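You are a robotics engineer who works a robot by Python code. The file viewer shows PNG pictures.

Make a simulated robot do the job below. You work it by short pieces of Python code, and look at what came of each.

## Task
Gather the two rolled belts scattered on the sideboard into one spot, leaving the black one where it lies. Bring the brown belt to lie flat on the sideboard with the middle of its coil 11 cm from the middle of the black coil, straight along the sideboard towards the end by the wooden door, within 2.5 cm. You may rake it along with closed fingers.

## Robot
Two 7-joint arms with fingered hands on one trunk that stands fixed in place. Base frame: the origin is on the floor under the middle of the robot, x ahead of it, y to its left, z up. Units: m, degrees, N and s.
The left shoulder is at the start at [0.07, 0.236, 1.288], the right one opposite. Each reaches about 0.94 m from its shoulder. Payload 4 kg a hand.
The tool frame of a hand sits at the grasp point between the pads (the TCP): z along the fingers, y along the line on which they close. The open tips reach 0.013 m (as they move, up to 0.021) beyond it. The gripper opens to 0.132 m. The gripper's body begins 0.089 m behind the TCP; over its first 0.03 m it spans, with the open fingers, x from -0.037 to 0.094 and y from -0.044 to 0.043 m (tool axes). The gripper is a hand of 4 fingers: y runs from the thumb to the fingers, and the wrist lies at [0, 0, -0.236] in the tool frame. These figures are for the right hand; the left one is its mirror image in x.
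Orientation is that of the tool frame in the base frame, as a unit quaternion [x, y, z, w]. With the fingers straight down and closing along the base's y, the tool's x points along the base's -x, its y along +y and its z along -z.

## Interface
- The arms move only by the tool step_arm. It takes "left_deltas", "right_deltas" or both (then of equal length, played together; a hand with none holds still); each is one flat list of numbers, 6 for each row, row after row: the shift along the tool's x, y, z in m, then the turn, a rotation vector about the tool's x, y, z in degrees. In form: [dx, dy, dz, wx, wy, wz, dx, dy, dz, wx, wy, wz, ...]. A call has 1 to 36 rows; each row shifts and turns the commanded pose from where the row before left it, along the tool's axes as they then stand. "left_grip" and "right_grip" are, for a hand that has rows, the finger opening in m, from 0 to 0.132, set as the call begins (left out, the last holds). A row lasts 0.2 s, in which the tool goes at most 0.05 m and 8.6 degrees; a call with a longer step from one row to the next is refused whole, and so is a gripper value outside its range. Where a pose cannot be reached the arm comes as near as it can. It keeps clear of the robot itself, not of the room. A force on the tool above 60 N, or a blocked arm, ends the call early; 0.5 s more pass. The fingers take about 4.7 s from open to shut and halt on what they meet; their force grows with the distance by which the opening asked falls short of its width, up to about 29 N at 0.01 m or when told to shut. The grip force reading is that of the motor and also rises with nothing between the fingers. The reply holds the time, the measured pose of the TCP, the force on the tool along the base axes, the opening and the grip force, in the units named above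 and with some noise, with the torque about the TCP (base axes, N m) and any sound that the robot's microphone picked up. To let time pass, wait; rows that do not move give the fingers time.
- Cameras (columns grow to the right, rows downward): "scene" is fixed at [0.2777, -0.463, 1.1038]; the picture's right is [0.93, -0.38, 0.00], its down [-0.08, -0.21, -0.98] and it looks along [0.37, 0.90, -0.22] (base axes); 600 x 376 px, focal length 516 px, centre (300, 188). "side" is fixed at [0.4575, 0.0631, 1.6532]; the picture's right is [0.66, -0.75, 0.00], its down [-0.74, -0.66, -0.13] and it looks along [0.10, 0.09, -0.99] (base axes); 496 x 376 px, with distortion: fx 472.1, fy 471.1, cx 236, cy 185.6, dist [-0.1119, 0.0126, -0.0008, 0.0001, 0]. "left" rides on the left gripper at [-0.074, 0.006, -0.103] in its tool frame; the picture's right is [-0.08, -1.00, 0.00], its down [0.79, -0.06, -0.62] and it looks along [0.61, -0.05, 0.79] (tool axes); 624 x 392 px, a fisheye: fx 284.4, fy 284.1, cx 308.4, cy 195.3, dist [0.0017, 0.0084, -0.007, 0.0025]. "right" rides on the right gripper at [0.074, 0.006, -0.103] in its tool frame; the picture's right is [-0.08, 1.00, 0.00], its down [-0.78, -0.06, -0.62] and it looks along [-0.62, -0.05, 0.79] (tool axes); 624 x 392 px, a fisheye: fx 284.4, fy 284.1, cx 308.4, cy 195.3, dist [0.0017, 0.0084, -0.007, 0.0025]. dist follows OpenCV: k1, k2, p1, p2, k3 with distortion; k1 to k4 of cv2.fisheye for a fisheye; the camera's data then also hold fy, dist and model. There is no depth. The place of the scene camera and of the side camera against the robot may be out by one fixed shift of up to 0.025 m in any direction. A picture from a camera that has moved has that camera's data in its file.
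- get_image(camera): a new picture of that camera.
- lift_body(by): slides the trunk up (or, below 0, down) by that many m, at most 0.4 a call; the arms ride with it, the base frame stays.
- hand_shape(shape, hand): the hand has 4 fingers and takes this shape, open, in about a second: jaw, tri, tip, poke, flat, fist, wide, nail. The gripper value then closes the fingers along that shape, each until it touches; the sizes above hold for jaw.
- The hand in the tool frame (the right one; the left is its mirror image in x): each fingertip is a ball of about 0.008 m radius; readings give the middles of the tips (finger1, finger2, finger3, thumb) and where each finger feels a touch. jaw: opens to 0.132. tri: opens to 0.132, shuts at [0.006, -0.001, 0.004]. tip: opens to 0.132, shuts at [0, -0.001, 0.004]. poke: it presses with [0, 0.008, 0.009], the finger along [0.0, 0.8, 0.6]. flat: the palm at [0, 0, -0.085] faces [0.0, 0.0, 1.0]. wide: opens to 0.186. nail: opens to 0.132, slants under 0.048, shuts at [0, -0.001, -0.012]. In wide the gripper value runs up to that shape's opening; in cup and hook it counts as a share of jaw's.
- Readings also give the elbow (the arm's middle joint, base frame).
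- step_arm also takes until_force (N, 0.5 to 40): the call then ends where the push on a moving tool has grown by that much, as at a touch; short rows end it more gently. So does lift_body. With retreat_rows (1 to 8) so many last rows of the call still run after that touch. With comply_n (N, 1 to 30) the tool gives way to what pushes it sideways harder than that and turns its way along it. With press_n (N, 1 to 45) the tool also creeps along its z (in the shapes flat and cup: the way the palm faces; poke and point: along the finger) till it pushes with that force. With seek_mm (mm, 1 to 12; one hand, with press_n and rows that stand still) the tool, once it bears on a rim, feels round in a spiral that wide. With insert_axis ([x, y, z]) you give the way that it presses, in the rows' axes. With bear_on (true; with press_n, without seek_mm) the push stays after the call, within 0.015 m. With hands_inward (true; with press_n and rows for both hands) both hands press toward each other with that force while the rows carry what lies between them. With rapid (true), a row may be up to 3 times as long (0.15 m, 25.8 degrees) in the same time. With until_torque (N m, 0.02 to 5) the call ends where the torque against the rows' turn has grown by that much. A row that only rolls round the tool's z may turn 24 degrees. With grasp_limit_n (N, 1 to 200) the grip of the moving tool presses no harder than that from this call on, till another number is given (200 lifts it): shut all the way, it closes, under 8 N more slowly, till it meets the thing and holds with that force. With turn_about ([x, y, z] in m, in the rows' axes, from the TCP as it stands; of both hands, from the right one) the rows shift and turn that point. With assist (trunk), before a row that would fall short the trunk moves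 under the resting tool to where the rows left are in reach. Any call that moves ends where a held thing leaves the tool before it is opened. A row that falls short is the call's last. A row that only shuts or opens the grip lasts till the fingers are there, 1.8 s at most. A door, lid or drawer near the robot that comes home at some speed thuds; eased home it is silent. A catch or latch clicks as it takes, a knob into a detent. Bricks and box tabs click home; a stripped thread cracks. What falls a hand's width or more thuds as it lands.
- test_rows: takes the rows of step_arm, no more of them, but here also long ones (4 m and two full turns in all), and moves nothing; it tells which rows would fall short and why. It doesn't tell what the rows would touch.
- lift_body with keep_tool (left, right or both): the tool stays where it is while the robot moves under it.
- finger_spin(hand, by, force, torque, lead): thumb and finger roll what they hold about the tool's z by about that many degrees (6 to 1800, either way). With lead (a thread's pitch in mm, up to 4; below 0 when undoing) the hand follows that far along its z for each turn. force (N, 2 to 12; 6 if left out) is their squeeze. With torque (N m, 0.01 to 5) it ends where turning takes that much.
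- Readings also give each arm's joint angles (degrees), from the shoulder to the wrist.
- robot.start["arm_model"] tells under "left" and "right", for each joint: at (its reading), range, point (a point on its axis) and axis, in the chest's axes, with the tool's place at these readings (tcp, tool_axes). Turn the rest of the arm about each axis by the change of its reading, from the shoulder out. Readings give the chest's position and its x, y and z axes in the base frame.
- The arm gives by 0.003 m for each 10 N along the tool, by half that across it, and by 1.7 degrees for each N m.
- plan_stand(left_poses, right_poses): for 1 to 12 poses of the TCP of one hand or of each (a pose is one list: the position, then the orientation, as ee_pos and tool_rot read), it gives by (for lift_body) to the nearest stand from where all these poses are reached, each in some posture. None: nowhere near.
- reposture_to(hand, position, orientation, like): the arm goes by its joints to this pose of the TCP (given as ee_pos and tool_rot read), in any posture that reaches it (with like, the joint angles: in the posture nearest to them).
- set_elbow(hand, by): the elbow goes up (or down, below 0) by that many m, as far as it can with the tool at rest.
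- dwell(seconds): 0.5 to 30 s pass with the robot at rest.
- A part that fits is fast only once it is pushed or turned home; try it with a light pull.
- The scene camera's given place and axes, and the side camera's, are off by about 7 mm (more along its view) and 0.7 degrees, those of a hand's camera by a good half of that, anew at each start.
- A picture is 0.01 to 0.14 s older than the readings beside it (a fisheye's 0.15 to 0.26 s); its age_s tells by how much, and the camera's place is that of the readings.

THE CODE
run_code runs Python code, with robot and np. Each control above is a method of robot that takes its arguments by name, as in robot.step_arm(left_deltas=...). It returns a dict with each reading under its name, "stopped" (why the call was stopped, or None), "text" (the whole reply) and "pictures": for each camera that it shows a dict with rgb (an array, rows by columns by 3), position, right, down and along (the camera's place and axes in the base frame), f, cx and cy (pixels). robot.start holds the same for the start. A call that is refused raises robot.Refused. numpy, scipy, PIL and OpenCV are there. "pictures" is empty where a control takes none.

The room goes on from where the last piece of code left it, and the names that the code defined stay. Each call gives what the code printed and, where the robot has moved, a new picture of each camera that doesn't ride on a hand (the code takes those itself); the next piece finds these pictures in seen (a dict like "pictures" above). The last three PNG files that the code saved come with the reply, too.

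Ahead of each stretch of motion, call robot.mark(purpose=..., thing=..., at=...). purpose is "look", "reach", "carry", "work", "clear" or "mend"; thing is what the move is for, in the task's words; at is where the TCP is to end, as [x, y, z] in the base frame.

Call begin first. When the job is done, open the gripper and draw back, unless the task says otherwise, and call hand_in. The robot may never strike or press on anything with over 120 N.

Request:
begin()

```text
The code runs in /workdir/runs/start0.
time_s: 0.0
left_ee_pos: [0.5195, 0.4258, 1.0233]
left_tool_rot: [0.0, 1.0, 0.0, -0.001]
left_contact_force: [0.2, 0.3, -0.2]
left_wrist_torque: [0.01, 0.0, -0.01]
left_gripper_width: 0.1319
left_gripper_force: 0.1
left_shape: jaw
left_fingertips: [[-0.023, 0.0741, 0.0047], [0.0007, 0.0742, 0.0048], [0.0229, 0.0733, 0.0051], [-0.0001, -0.0756, 0.0042]]
left_joint angles: [-41.7, 131.5, 24.3, 99.4, -59.9, 25.1, -140.0]
left_elbow: [0.2502, 0.4884, 1.449]
right_ee_pos: [0.5348, -0.0793, 1.0178]
right_tool_rot: [0.0, 1.0, 0.0, -0.002]
right_contact_force: [0.0, 0.3, -1.1]
right_wrist_torque: [0.02, 0.0, 0.04]
right_gripper_width: 0.132
right_gripper_force: 0.0
right_shape: jaw
right_fingertips: [[0.0236, 0.0745, 0.0057], [-0.0002, 0.0739, 0.005], [-0.0226, 0.0741, 0.0047], [-0.0001, -0.075, 0.0045]]
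right_joint angles: [107.3, 20.4, -106.6, 95.8, -78.0, 14.9, 74.7]
right_elbow: [0.3954, -0.3282, 1.378]
trunk travel left (down, up): [-0.767, 0.173]
chest position: [0.0044, 0.0007, 1.287]
chest axes: [[1.0, 0.0, -0.0038], [0.0, 1.0, -0.0012], [0.0038, 0.0012, 1.0]]
at 0 s; pictures: scene, side
```

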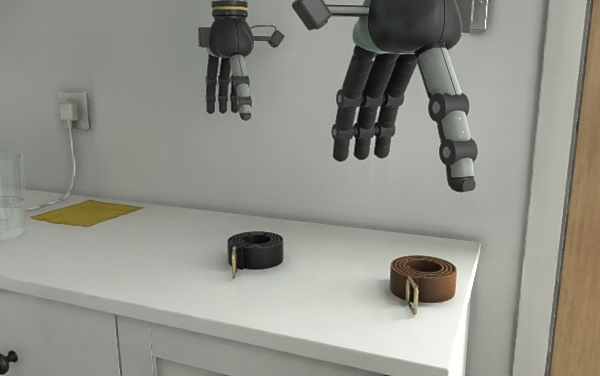

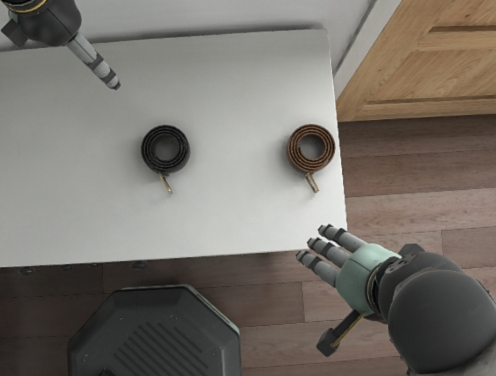

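```python
import cv2, json
from PIL import Image
S=robot.start
print(S.keys())
for k,v in S['pictures'].items():
    print(k,{a:b for a,b in v.items() if a!='rgb'})
    Image.fromarray(v['rgb']).resize((v['rgb'].shape[1]*3,v['rgb'].shape[0]*3),Image.LANCZOS).save(k+'.png')
print(S['arm_model'])
r=robot.get_image(camera='right')
print(r.keys(), r['text'])
p=r['pictures']['right'];print({a:b for a,b in p.items() if a!='rgb'})
Image.fromarray(p['rgb']).resize((1248,784),Image.LANCZOS).save('right.png')
```

```text
dict_keys(['stopped', 'text', 'time_s', 'left_ee_pos', 'left_tool_rot', 'left_contact_force', 'left_wrist_torque', 'left_gripper_width', 'left_gripper_force', 'left_shape', 'left_fingertips', 'left_joint angles', 'left_elbow', 'right_ee_pos', 'right_tool_rot', 'right_contact_force', 'right_wrist_torque', 'right_gripper_width', 'right_gripper_force', 'right_shape', 'right_fingertips', 'right_joint angles', 'right_elbow', 'trunk travel left (down, up)', 'chest position', 'chest axes', 'pictures', 'arm_model'])
scene {'position': array([ 0.2777, -0.463 ,  1.1038]), 'right': array([ 0.9257, -0.3783,  0.    ]), 'down': array([-0.0839, -0.2054, -0.9751]), 'along': array([ 0.3689,  0.9026, -0.2218]), 'f': 516.5, 'cx': 300.0, 'cy': 188.0, 'age_s': 0.038}
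right {'position': array([ 0.46  , -0.0754,  1.1221]), 'right': array([ 7.73e-02,  9.97e-01, -1.00e-04]), 'down': array([ 0.7852, -0.0607,  0.6161]), 'along': array([ 0.6143, -0.0477, -0.7876]), 'f': 284.4, 'cx': 308.4, 'cy': 195.3, 'fy': 284.1, 'dist': array([ 0.0017,  0.0084, -0.007 ,  0.0025]), 'model': 'fisheye', 'age_s': 0.185}
left {'position': array([0.5957, 0.4318, 1.1282]), 'right': array([ 0.0754, -0.9972,  0.0019]), 'down': array([-0.7835, -0.0581,  0.6187]), 'along': array([-0.6168, -0.0482, -0.7856]), 'f': 284.4, 'cx': 308.4, 'cy': 195.3, 'fy': 284.1, 'dist': array([ 0.0017,  0.0084, -0.007 ,  0.0025]), 'model': 'fisheye', 'age_s': 0.196}
side {'position': array([0.4575, 0.0631, 1.6532]), 'right': array([ 0.6618, -0.7496,  0.    ]), 'down': array([-0.7429, -0.6559, -0.1338]), 'along': array([ 0.1003,  0.0886, -0.991 ]), 'f': 472.1, 'cx': 236.0, 'cy': 185.6, 'fy': 471.1, 'dist': array([-1.119e-01,  1.260e-02, -8.000e-04,  1.000e-04,  0.000e+00]), 'model': 'radial', 'age_s': 0.027}
{'left': {'at': [-41.69, 131.52, 24.28, 99.43, -59.86, 25.14, -140.04], 'range': [[-66.0, 170.0], [-23.0, 147.0], [-147.0, 147.0], [2.0, 144.0], [-84.0, 84.0], [-115.0, 115.0], [-172.0, 172.0]], 'point': [[0.0651, 0.1607, 0.0007], [0.0651, 0.234, 0.0008], [0.1109, 0.312, 0.0527], [0.2454, 0.4853, 0.1619], [0.4886, 0.3975, 0.0494], [0.5104, 0.4232, -0.0215], [0.5108, 0.4233, -0.0765]], 'axis': [[0.0, -1.0, -0.0012], [0.7493, 0.0008, -0.6623], [-0.439, -0.7482, -0.4975], [-0.144, 0.6051, -0.783], [-0.5784, -0.6935, -0.4296], [-0.7667, 0.642, -0.004], [-0.0065, -0.0015, 1.0]], 'slides': [False, False, False, False, False, False, False], 'tcp': [0.512, 0.4236, -0.2579], 'tool_axes': [[-1.0, -0.0003, -0.0065], [-0.0003, 1.0, 0.0015], [0.0065, 0.0015, -1.0]]}, 'right': {'at': [107.33, 20.41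, -106.55, 95.84, -77.99, 14.92, 74.71], 'range': [[-66.0, 170.0], [-23.0, 147.0], [-147.0, 147.0], [2.0, 144.0], [-84.0, 84.0], [-115.0, 115.0], [-172.0, 172.0]], 'point': [[0.0651, -0.1638, 0.0003], [0.0651, -0.237, 0.0002], [0.1582, -0.2734, 0.0296], [0.3882, -0.3301, 0.0929], [0.5047, -0.0777, 0.0458], [0.5247, -0.083, -0.0299], [0.5251, -0.0829, -0.0849]], 'axis': [[0.0, -1.0, -0.0012], [0.3014, 0.0011, -0.9535], [0.8936, -0.3491, 0.2821], [-0.1942, 0.2659, 0.9442], [0.9302, -0.2558, 0.2633], [0.2644, 0.9644, 0.0031], [0.0066, 0.0014, -1.0]], 'slides': [False, False, False, False, False, False, False], 'tcp': [0.5263, -0.0826, -0.2663], 'tool_axes': [[-1.0, 0.0007, -0.0066], [0.0007, 1.0, 0.0014], [0.0066, 0.0014, -1.0]]}}
dict_keys(['stopped', 'text', 'taken', 'pictures']) taken
{'position': array([ 0.46  , -0.0754,  1.1221]), 'right': array([ 7.73e-02,  9.97e-01, -1.00e-04]), 'down': array([ 0.7852, -0.0607,  0.6161]), 'along': array([ 0.6143, -0.0477, -0.7876]), 'f': 284.4, 'cx': 308.4, 'cy': 195.3, 'fy': 284.1, 'dist': array([ 0.0017,  0.0084, -0.007 ,  0.0025]), 'model': 'fisheye', 'age_s': 0.185}
at 0 s; pictures: left.png, side.png, right.png
```

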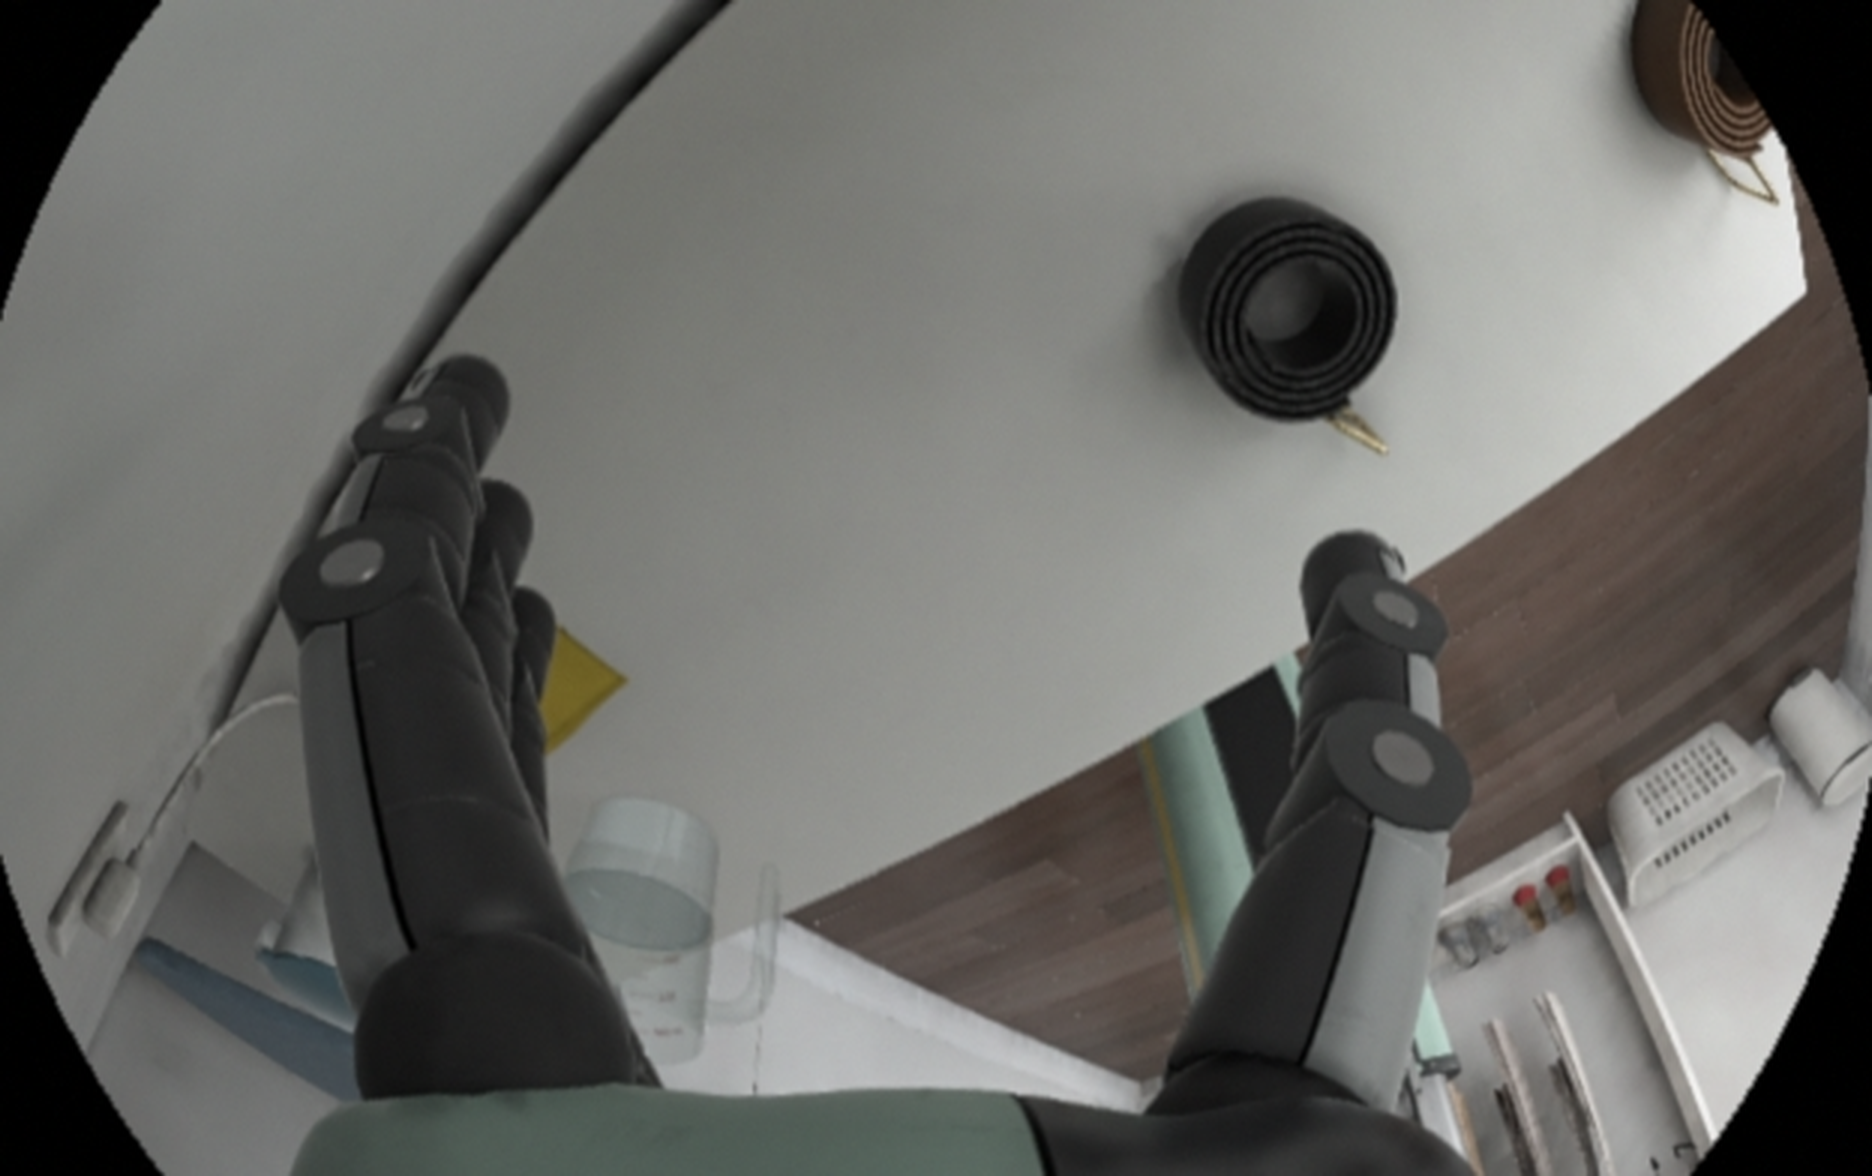

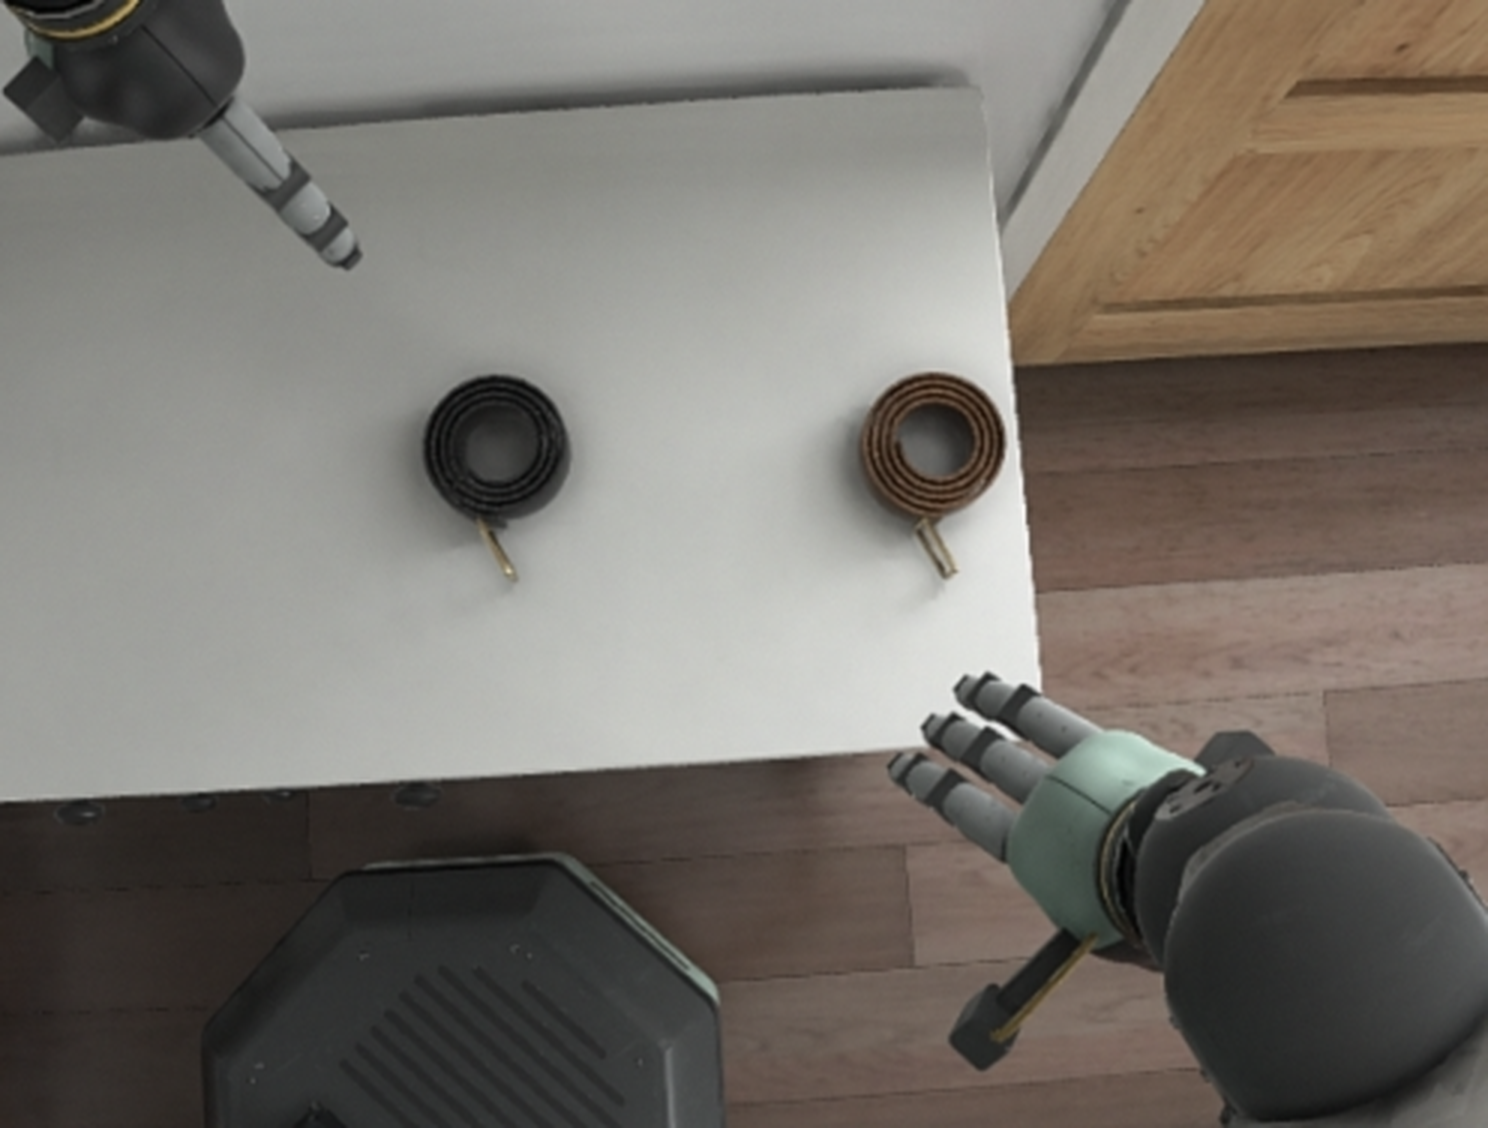

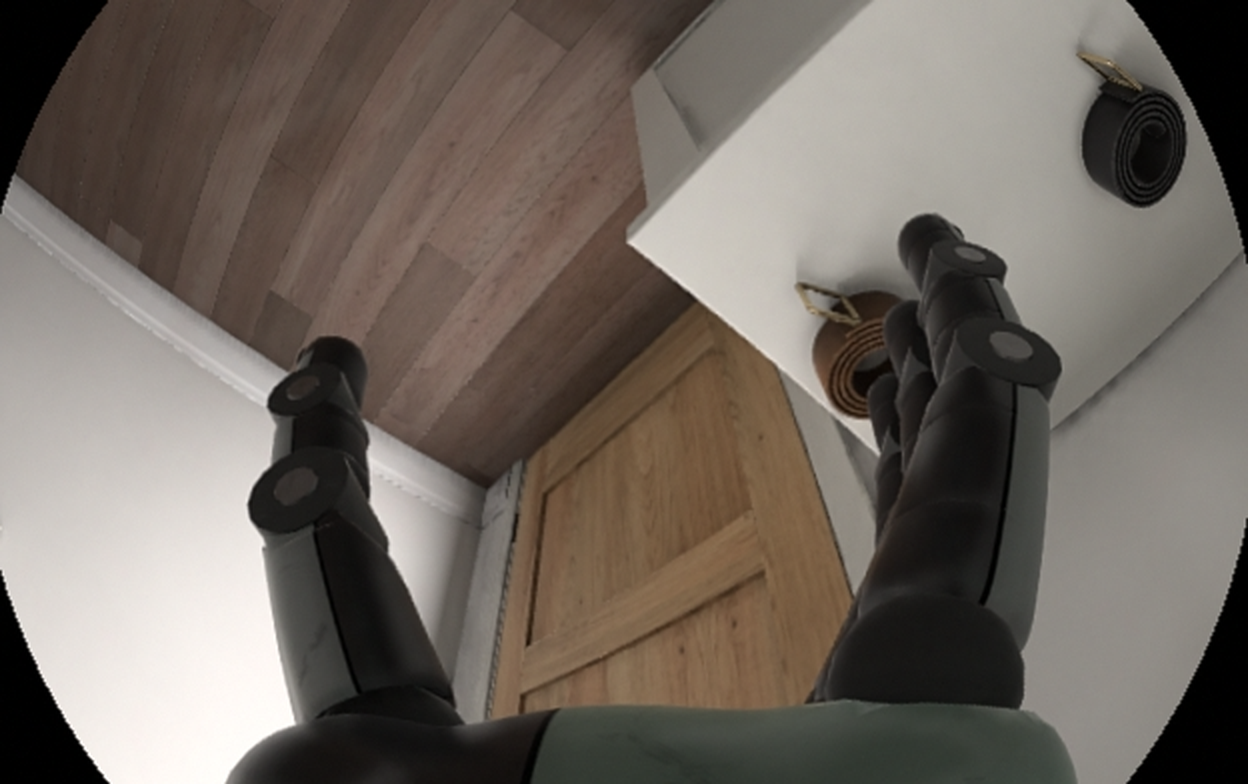

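```python
P=S['pictures']
def crop(p,x0,y0,x1,y1,s,name):
    im=Image.fromarray(p['rgb']).crop((x0,y0,x1,y1)).resize(((x1-x0)*s,(y1-y0)*s),Image.BICUBIC)
    a=np.array(im).astype(float); a=(255*(a/255)**0.7).astype(np.uint8).copy()
    for x in range((x0//10+1)*10,x1,10):
        X=int((x-x0+0.5)*s); cv2.line(a,(X,0),(X,8),(255,0,0),1); cv2.putText(a,str(x),(X-12,20),0,0.35,(255,0,0),1)
    for y in range((y0//10+1)*10,y1,10):
        Y=int((y-y0+0.5)*s); cv2.line(a,(0,Y),(8,Y),(255,0,0),1); cv2.putText(a,str(y),(10,Y+4),0,0.35,(255,0,0),1)
    Image.fromarray(a).save(name)
crop(P['scene'],210,210,500,376,5,'a.png')
crop(P['side'],130,110,360,210,6,'b.png')
crop(P['right'],300,10,610,230,4,'c.png')
```

```text
at 0 s; pictures: a.png, b.png, c.png
```

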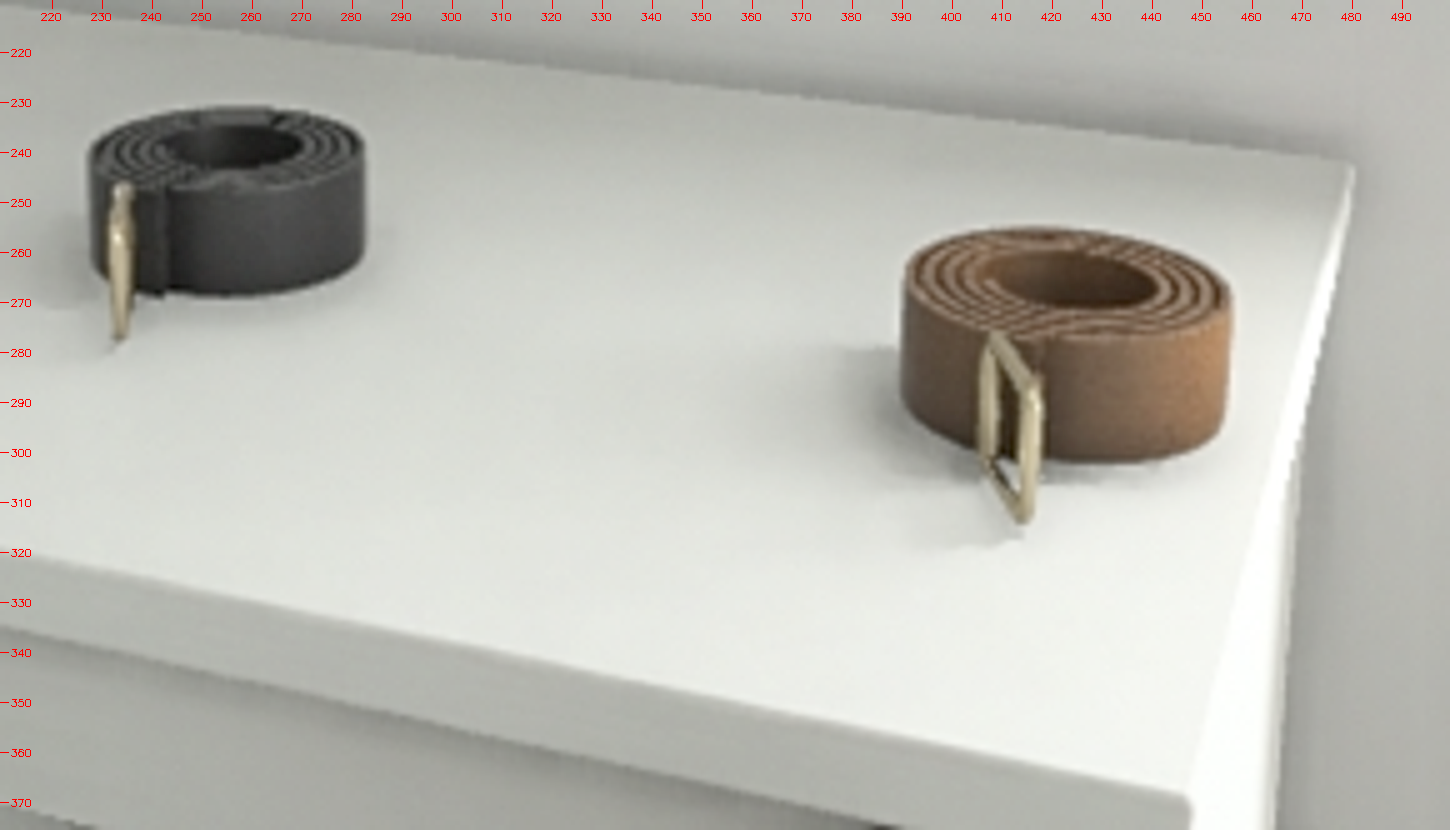

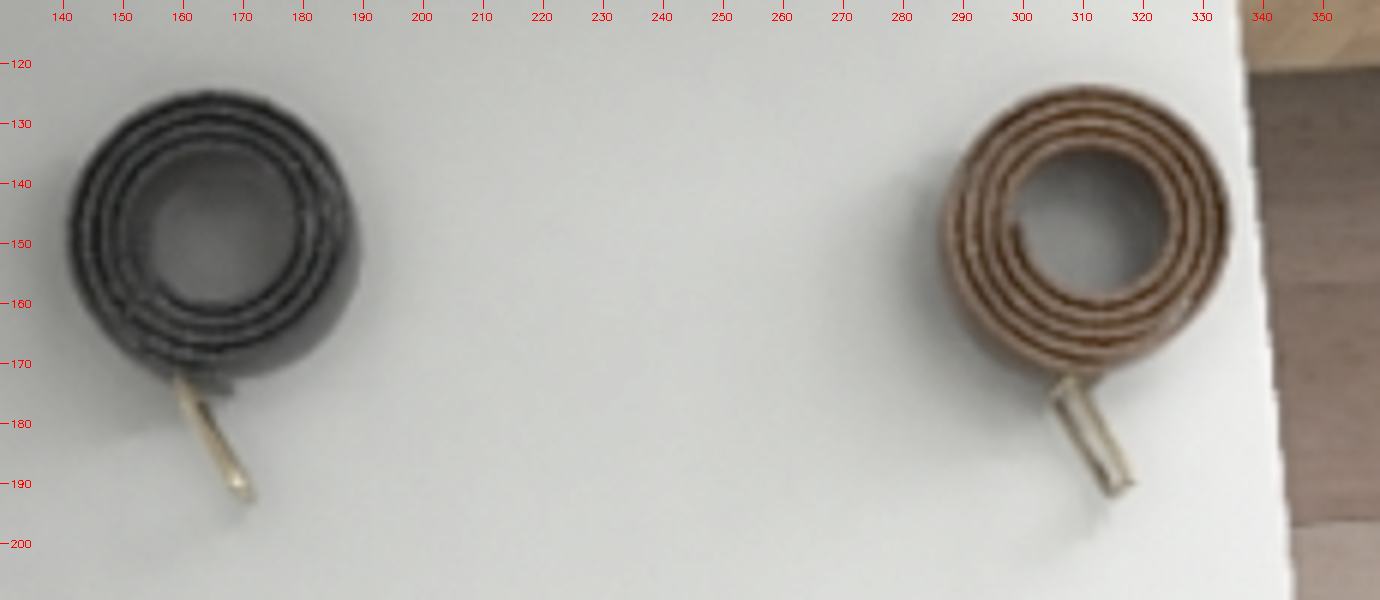

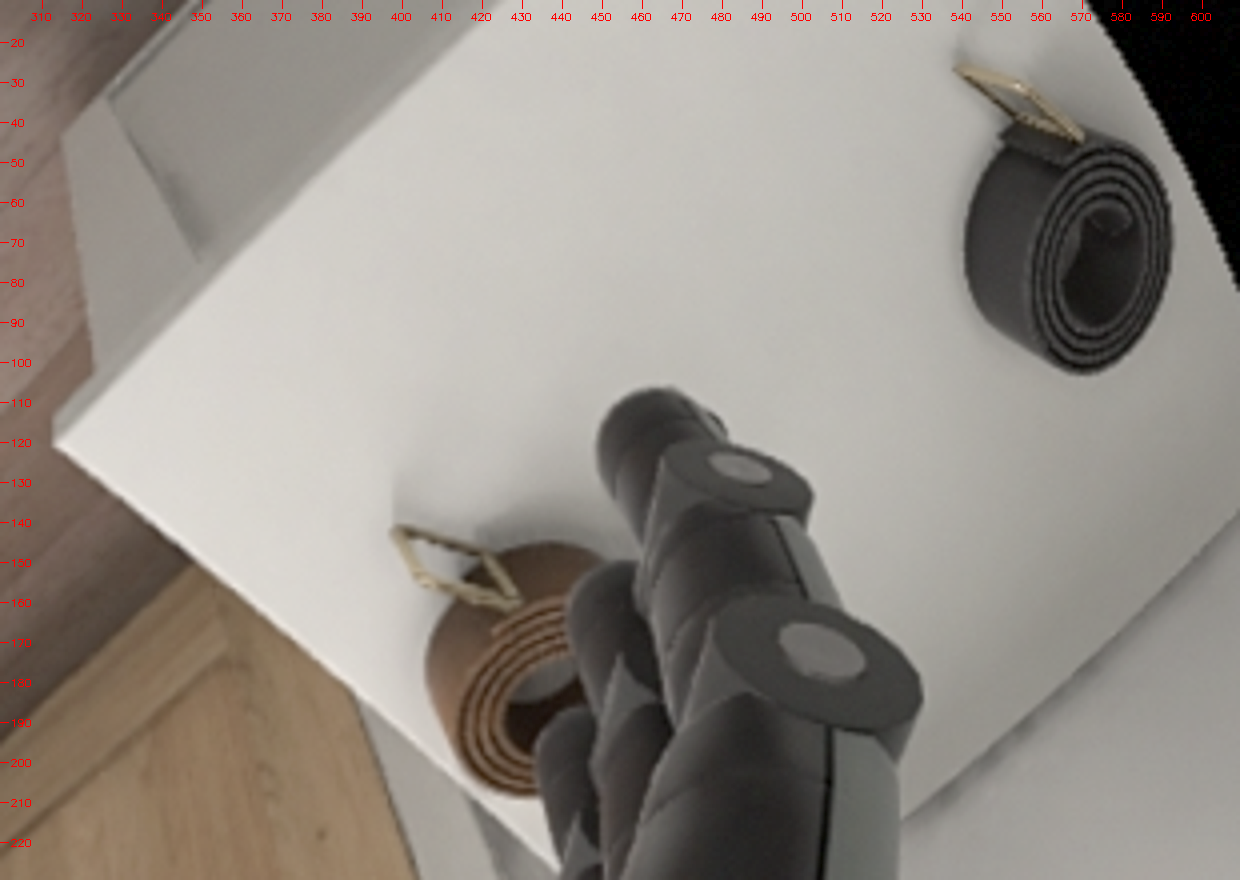

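```python
from scipy.spatial.transform import Rotation as Rot
from scipy.optimize import least_squares
def Kof(p): return np.array([[p['f'],0,p['cx']],[0,p.get('fy',p['f']),p['cy']],[0,0,1.]])
def Rof(p): return np.array([p['right'],p['down'],p['along']]).T
def ray(p,u,v):
    pt=np.array([[[u,v]]],float); m=p.get('model')
    if m=='fisheye': n=cv2.fisheye.undistortPoints(pt,Kof(p),np.array(p['dist']))[0,0]
    elif m: n=cv2.undistortPoints(pt,Kof(p),np.array(p['dist']))[0,0]
    else: n=np.array([(u-p['cx'])/p['f'],(v-p['cy'])/p['f']])
    d=Rof(p)@np.array([n[0],n[1],1]); return np.array(p['position']),d/np.linalg.norm(d)
def proj(p,X):
    X=np.atleast_2d(X); c=(X-p['position'])@Rof(p); m=p.get('model')
    if m=='fisheye': return cv2.fisheye.projectPoints(c[None].astype(float),np.zeros(3),np.zeros(3),Kof(p),np.array(p['dist']))[0][0]
    return cv2.projectPoints(c.astype(float),np.zeros(3),np.zeros(3),Kof(p),np.array(p['dist']) if m else None)[0][:,0]
def tri(obs):
    A=np.zeros((3,3));b=np.zeros(3);rs=[ray(p,*uv) for p,uv in obs]
    for o,d in rs:
        M=np.eye(3)-np.outer(d,d);A+=M;b+=M@o
    X=np.linalg.solve(A,b)
    return X.round(4),[round(float(np.linalg.norm(np.cross(X-o,d))),4) for o,d in rs]
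def onz(p,uv,z):
    o,d=ray(p,*uv); return o+d*(z-o[2])/d[2]
F={'black':{'scene':(255,239),'side':(164,147.3),'right':(574.5,73.5),'left':(432.8,104.5)},
'brown':{'scene':(423.3,265.7),'side':(311.3,146.5),'right':(439,184)},
'fc':{'scene':(447.5,369),'right':(313.3,120.5),'left':(601.7,96.7)},
'bc':{'scene':(480.5,242),'side':(327,28.7)},
'bkbuckle':{'scene':(233.7,254),'side':(169,190),'right':(554,31),'left':(461.5,150)},
'brbuckle':{'scene':(416,286.5),'side':(317.5,190),'right':(405,154.5),'left':(591.5,67)}}
for k,f in F.items():
    print(k,tri([(P[c],uv) for c,uv in f.items()]))
    for pair in (('scene','side'),('left','right')):
        if all(c in f for c in pair): print('   ',pair,tri([(P[c],f[c]) for c in pair]))
def tips(r,h):
    return np.array(r[h+'_ee_pos'])+Rot.from_quat(r[h+'_tool_rot']).apply(np.array(r[h+'_fingertips']))
for c in ('scene','side','right'):
    s=3
    a=np.array(Image.fromarray(P[c]['rgb']).resize((P[c]['rgb'].shape[1]*s,P[c]['rgb'].shape[0]*s),Image.BICUBIC))
    for h in ('left','right'):
        uv=proj(P[c],tips(S,h)); print(c,h,uv.round(1).tolist())
        for u,v in uv: cv2.circle(a,(int((u+.5)*s),int((v+.5)*s)),4,(255,0,0),-1)
    Image.fromarray(a).save(c+'.png')
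```

```text
black (array([0.5066, 0.2797, 0.8383]), [0.0071, 0.003, 0.0048, 0.0041])
    ('scene', 'side') (array([0.505 , 0.2747, 0.8472]), [0.0016, 0.0016])
    ('left', 'right') (array([0.5064, 0.2806, 0.8314]), [0.0001, 0.0001])
brown (array([0.6772, 0.0807, 0.8444]), [0.0037, 0.0022, 0.0051])
    ('scene', 'side') (array([0.6789, 0.0817, 0.8469]), [0.001, 0.001])
fc (array([ 0.595 , -0.0789,  0.8023]), [0.004, 0.0012, 0.0047])
    ('left', 'right') (array([ 0.5939, -0.0794,  0.7996]), [0.0026, 0.0026])
bc (array([0.8867, 0.2072, 0.814 ]), [0.0022, 0.0022])
    ('scene', 'side') (array([0.8867, 0.2072, 0.814 ]), [0.0022, 0.0022])
bkbuckle (array([0.4564, 0.221 , 0.8402]), [0.007, 0.003, 0.0052, 0.0044])
    ('scene', 'side') (array([0.4553, 0.2168, 0.849 ]), [0.0016, 0.0016])
    ('left', 'right') (array([0.4558, 0.2216, 0.8337]), [0.0021, 0.0021])
brbuckle (array([0.6282, 0.0276, 0.8401]), [0.0073, 0.0034, 0.0016, 0.0077])
    ('scene', 'side') (array([0.6271, 0.0241, 0.8488]), [0.0012, 0.0012])
    ('left', 'right') (array([0.6281, 0.0285, 0.8338]), [0.0031, 0.0031])
scene left [[237.6, 116.3], [225.4, 116.7], [213.9, 117.3], [248.6, 123.8]]
scene right [[342.5, 163.8], [363.6, 161.7], [382.5, 160.1], [459.2, 192.3]]
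side left [[53.0, 7.2], [41.7, 18.5], [31.7, 29.6], [113.1, 80.2]]
side right [[300.0, 252.4], [311.8, 239.4], [322.3, 226.9], [394.9, 311.9]]
right left [[711.3, 171.7], [718.1, 158.1], [724.1, 144.7], [696.2, 156.9]]
right right [[469.3, 126.5], [459.1, 170.0], [450.3, 204.4], [168.0, 188.7]]
at 0 s; pictures: scene.png, side.png, right.png
```

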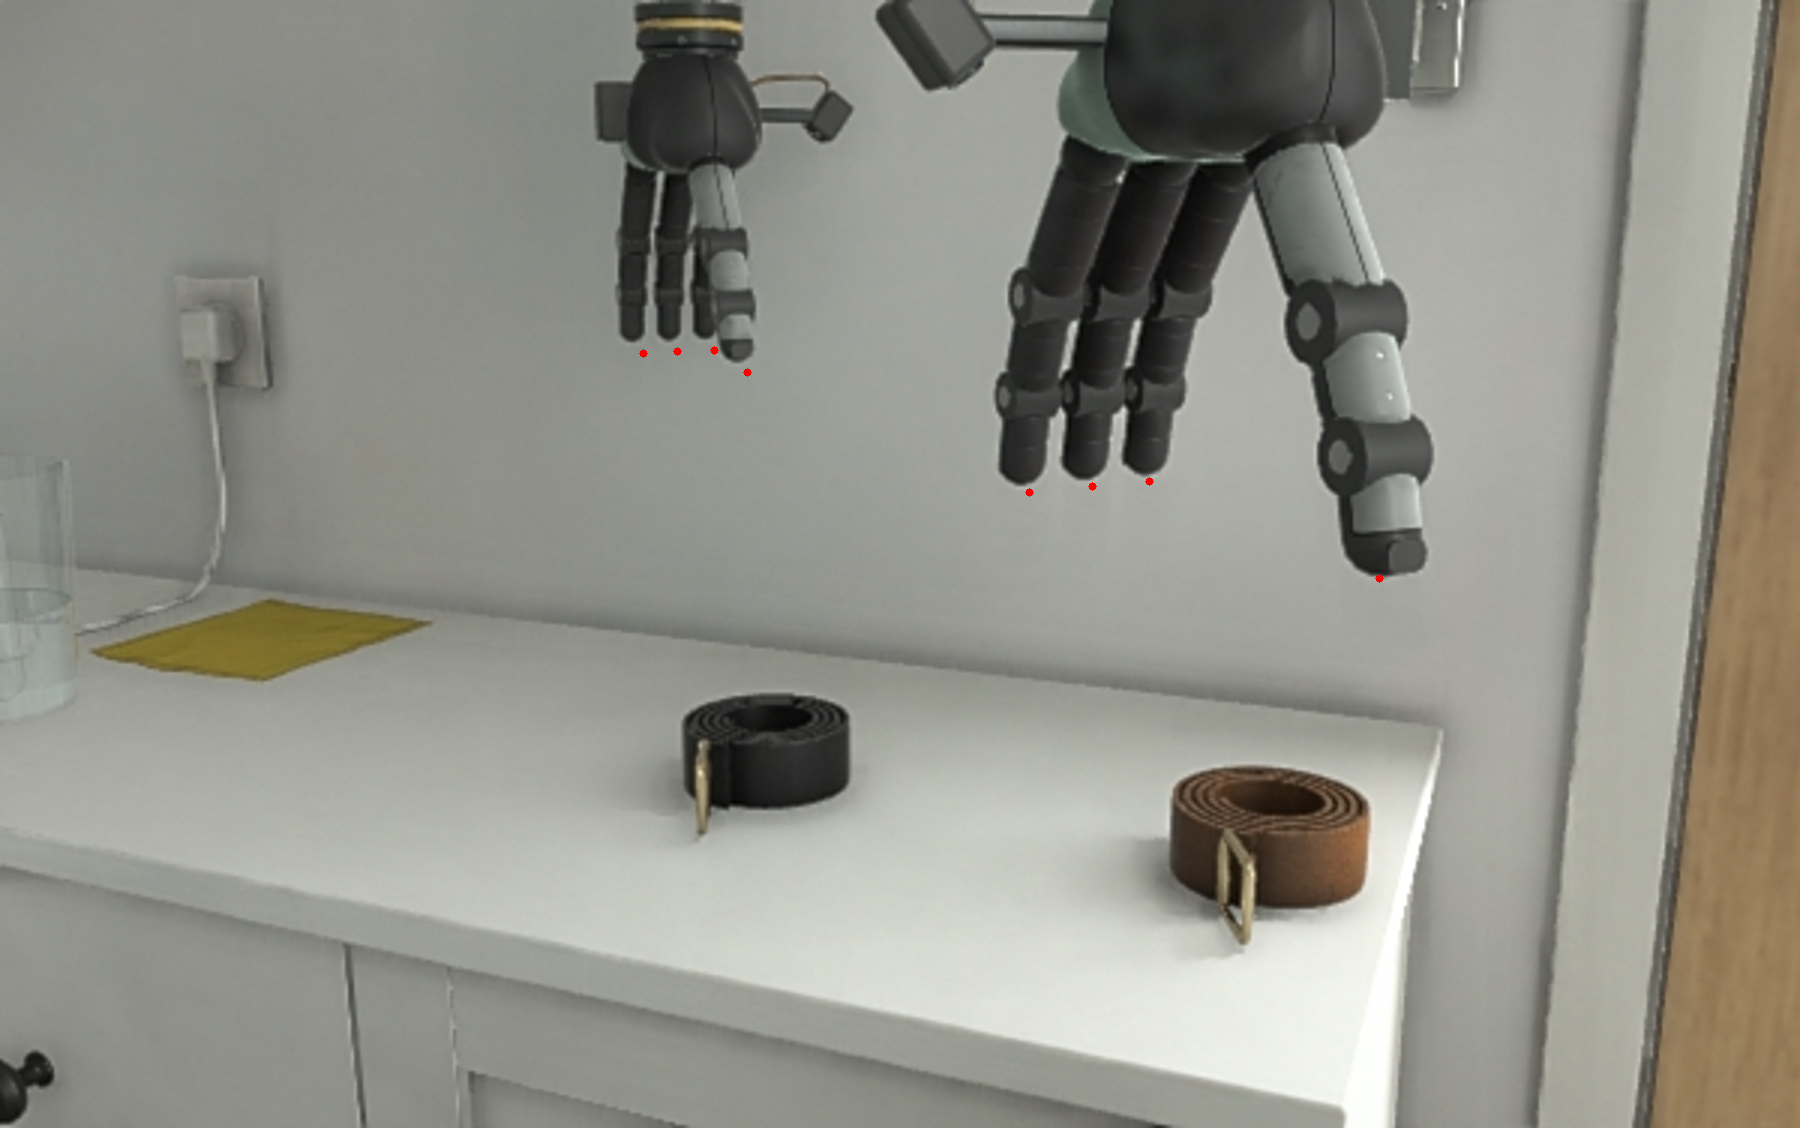

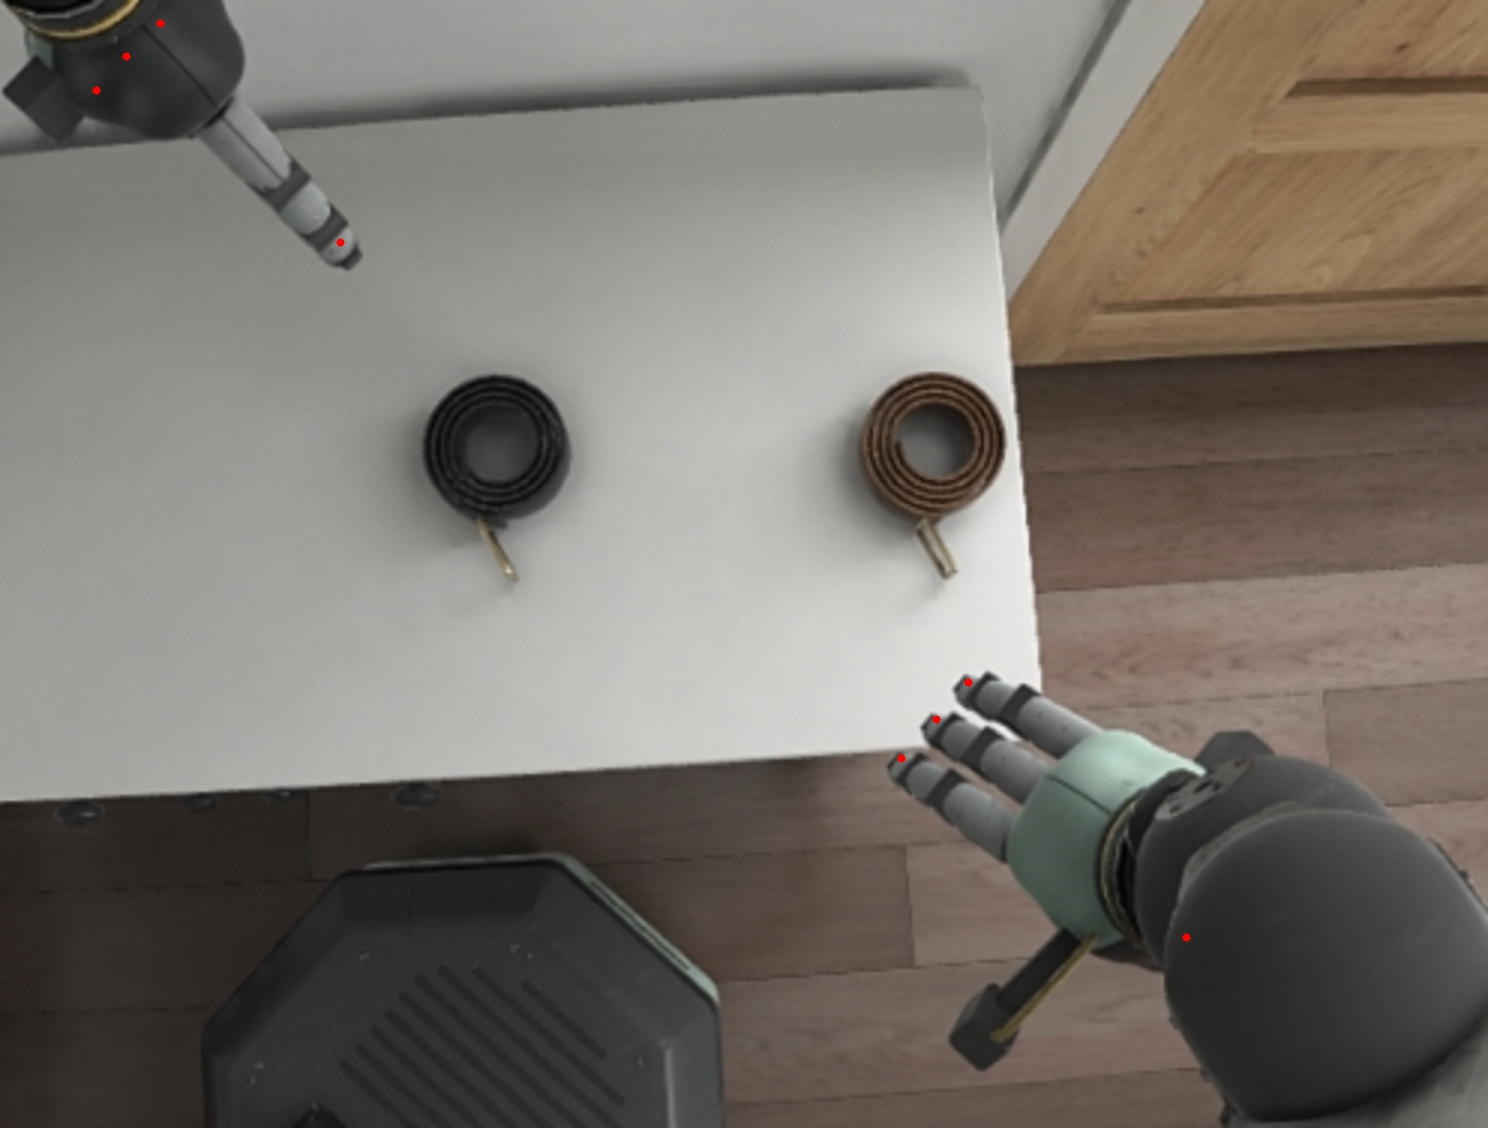

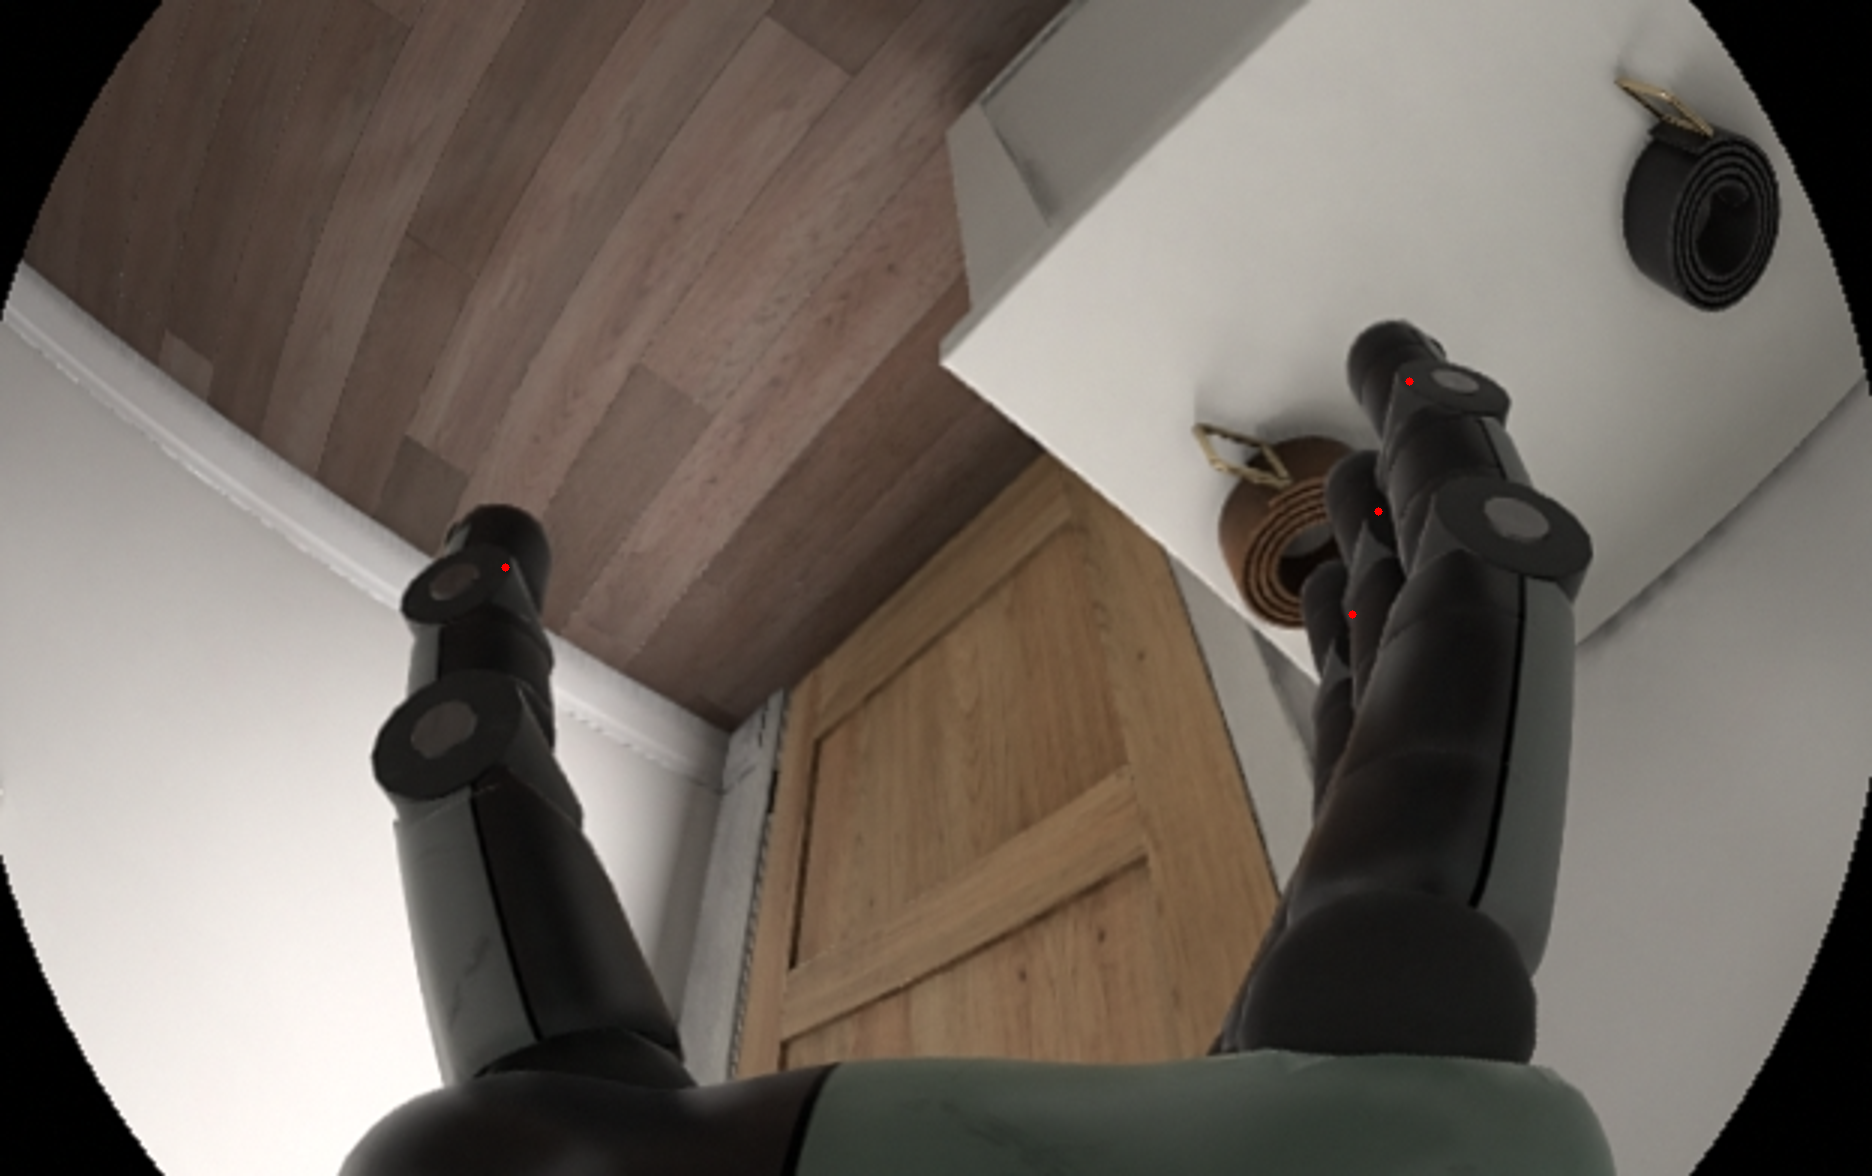

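```python
f3=lambda u,v:(u/3-.5,v/3-.5)
TR=tips(S,'right');TL=tips(S,'left')
known=[('scene',TR[0],f3(1022,461)),('scene',TR[1],f3(1084,456)),('scene',TR[2],f3(1145,452)),('scene',TR[3],f3(1381,541)),
('scene',TL[2],f3(631,330)),('scene',TL[1],f3(668,329)),('scene',TL[0],f3(704,327)),('scene',TL[3],f3(735,347)),
('side',TR[0],f3(906,767)),('side',TR[1],f3(940,729)),('side',TR[2],f3(972,690)),('side',TL[3],f3(341,248)),
('right',TR[0],f3(1393,364)),('right',TR[3],f3(503,551)),('right',TR[1],f3(1366,490)),('right',TR[2],f3(1336,594)),
('left',TL[0],f3(465,398)),('left',TL[3],f3(1347,577)),('left',TL[1],f3(493,519)),('left',TL[2],f3(522,620))]
cams=['scene','side','left','right']; names=list(F)
def adj(p,d):
    q=dict(p);R=Rot.from_rotvec(d[3:]).as_matrix()@Rof(p)
    q['position']=p['position']+d[:3];q['right'],q['down'],q['along']=R.T;return q
def unpack(x):
    C={}
    for i,c in enumerate(cams):
        d=x[3+6*i:9+6*i].copy()
        if i<2:d[:3]+=x[:3]
        C[c]=d
    return C,x[27:].reshape(-1,3)
def res(x):
    D,X=unpack(x);C={c:adj(P[c],D[c]) for c in cams};r=list(x[:3]/.014)
    for i in range(4):
        k=1 if i<2 else .55
        r+=list(x[3+6*i:6+6*i]/(.005*k))+list(x[6+6*i:9+6*i]/np.radians(.5*k))
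    for c,Xk,uv in known: r+=list((proj(C[c],Xk)[0]-uv)/(1.2 if c in cams[:2] else 3.5))
    for n,Xn in zip(names,X):
        for c,uv in F[n].items(): r+=list((proj(C[c],Xn)[0]-uv)/(2.5 if (n,c)==('brown','right') else .9))
    r.append((X[2,2]-X[3,2])/.002)
    return np.array(r)
x0=np.r_[np.zeros(27),np.concatenate([tri([(P[c],uv) for c,uv in F[n].items()])[0] for n in names])]
sol=least_squares(res,x0,x_scale=.01);D,X=unpack(sol.x);C={c:adj(P[c],D[c]) for c in cams}
print(sol.cost,{c:D[c].round(4) for c in cams});print(dict(zip(names,X.round(4).tolist())))
zt=X[2:4,2].mean()
fe=np.array([onz(C['side'],f3(*uv),zt) for uv in [(5,801),(400,783),(880,751)]]);be=np.array([onz(C['side'],f3(*uv),zt) for uv in [(5,155),(500,113),(960,87)]])
print(fe,be)
for e in (fe,be):
    d=e[-1]-e[0];print(np.degrees(np.arctan2(d[1],d[0])))
e=np.array([onz(C['left'],f3(*uv),zt) for uv in [(790,914),(1806,291)]]);d=e[1]-e[0];print(e,np.degrees(np.arctan2(d[1],d[0])))
d=X[1]-X[0];print(np.linalg.norm(d),np.degrees(np.arctan2(d[1],d[0])))
for uv in [(288,147),(334.5,146),(311,123.5),(311,171),(298.5,146),(324,146)]: print(uv,(onz(C['side'],uv,X[1,2])-X[1]).round(4),np.linalg.norm(onz(C['side'],uv,X[1,2])-X[1]))
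print(onz(C['side'],(339,147),zt))
```

```text
10.215050751456053 {'scene': array([ 0.0078,  0.0098, -0.0087, -0.0054,  0.0061, -0.0011]), 'side': array([ 0.0014,  0.0046, -0.0029, -0.0014, -0.0018, -0.0003]), 'left': array([ 0.0022,  0.0001,  0.0023, -0.0009, -0.0031,  0.0058]), 'right': array([ 0.0013,  0.0015,  0.0029, -0.0008,  0.0015, -0.004 ])}
{'black': [0.5098, 0.2804, 0.8342], 'brown': [0.6836, 0.0856, 0.8347], 'fc': [0.598, -0.0799, 0.7991], 'bc': [0.8945, 0.2135, 0.7988], 'bkbuckle': [0.4594, 0.2215, 0.8371], 'brbuckle': [0.632, 0.0285, 0.8367]}
[[ 0.14878151  0.36611259  0.79895896]
 [ 0.32195744  0.19145273  0.79895896]
 [ 0.52663823 -0.0109483   0.79895896]] [[0.44113291 0.66586836 0.79895896]
 [0.67432571 0.43477471 0.79895896]
 [0.8844871  0.22495105 0.79895896]]
-44.93959941116388
-44.84210521528359
[[ 0.0135288   0.48847673  0.79895896]
 [ 0.59789333 -0.08185398  0.79895896]] -44.303678847290776
0.2611274278859658 -48.255782720623664
(288, 147) [-0.0282  0.0306  0.    ] 0.04166958344210463
(334.5, 146) [ 0.0281 -0.0301  0.    ] 0.04122197443608236
(311, 123.5) [0.0318 0.0277 0.    ] 0.04214454169220759
(311, 171) [-0.0341 -0.0277  0.    ] 0.04397763667640668
(298.5, 146) [-0.0145  0.0179  0.    ] 0.023020659879047375
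(324, 146) [ 0.0157 -0.0161  0.    ] 0.022441963359830057
[0.72700032 0.04740743 0.79895896]
at 0 s; pictures: none, as the robot has not moved
```

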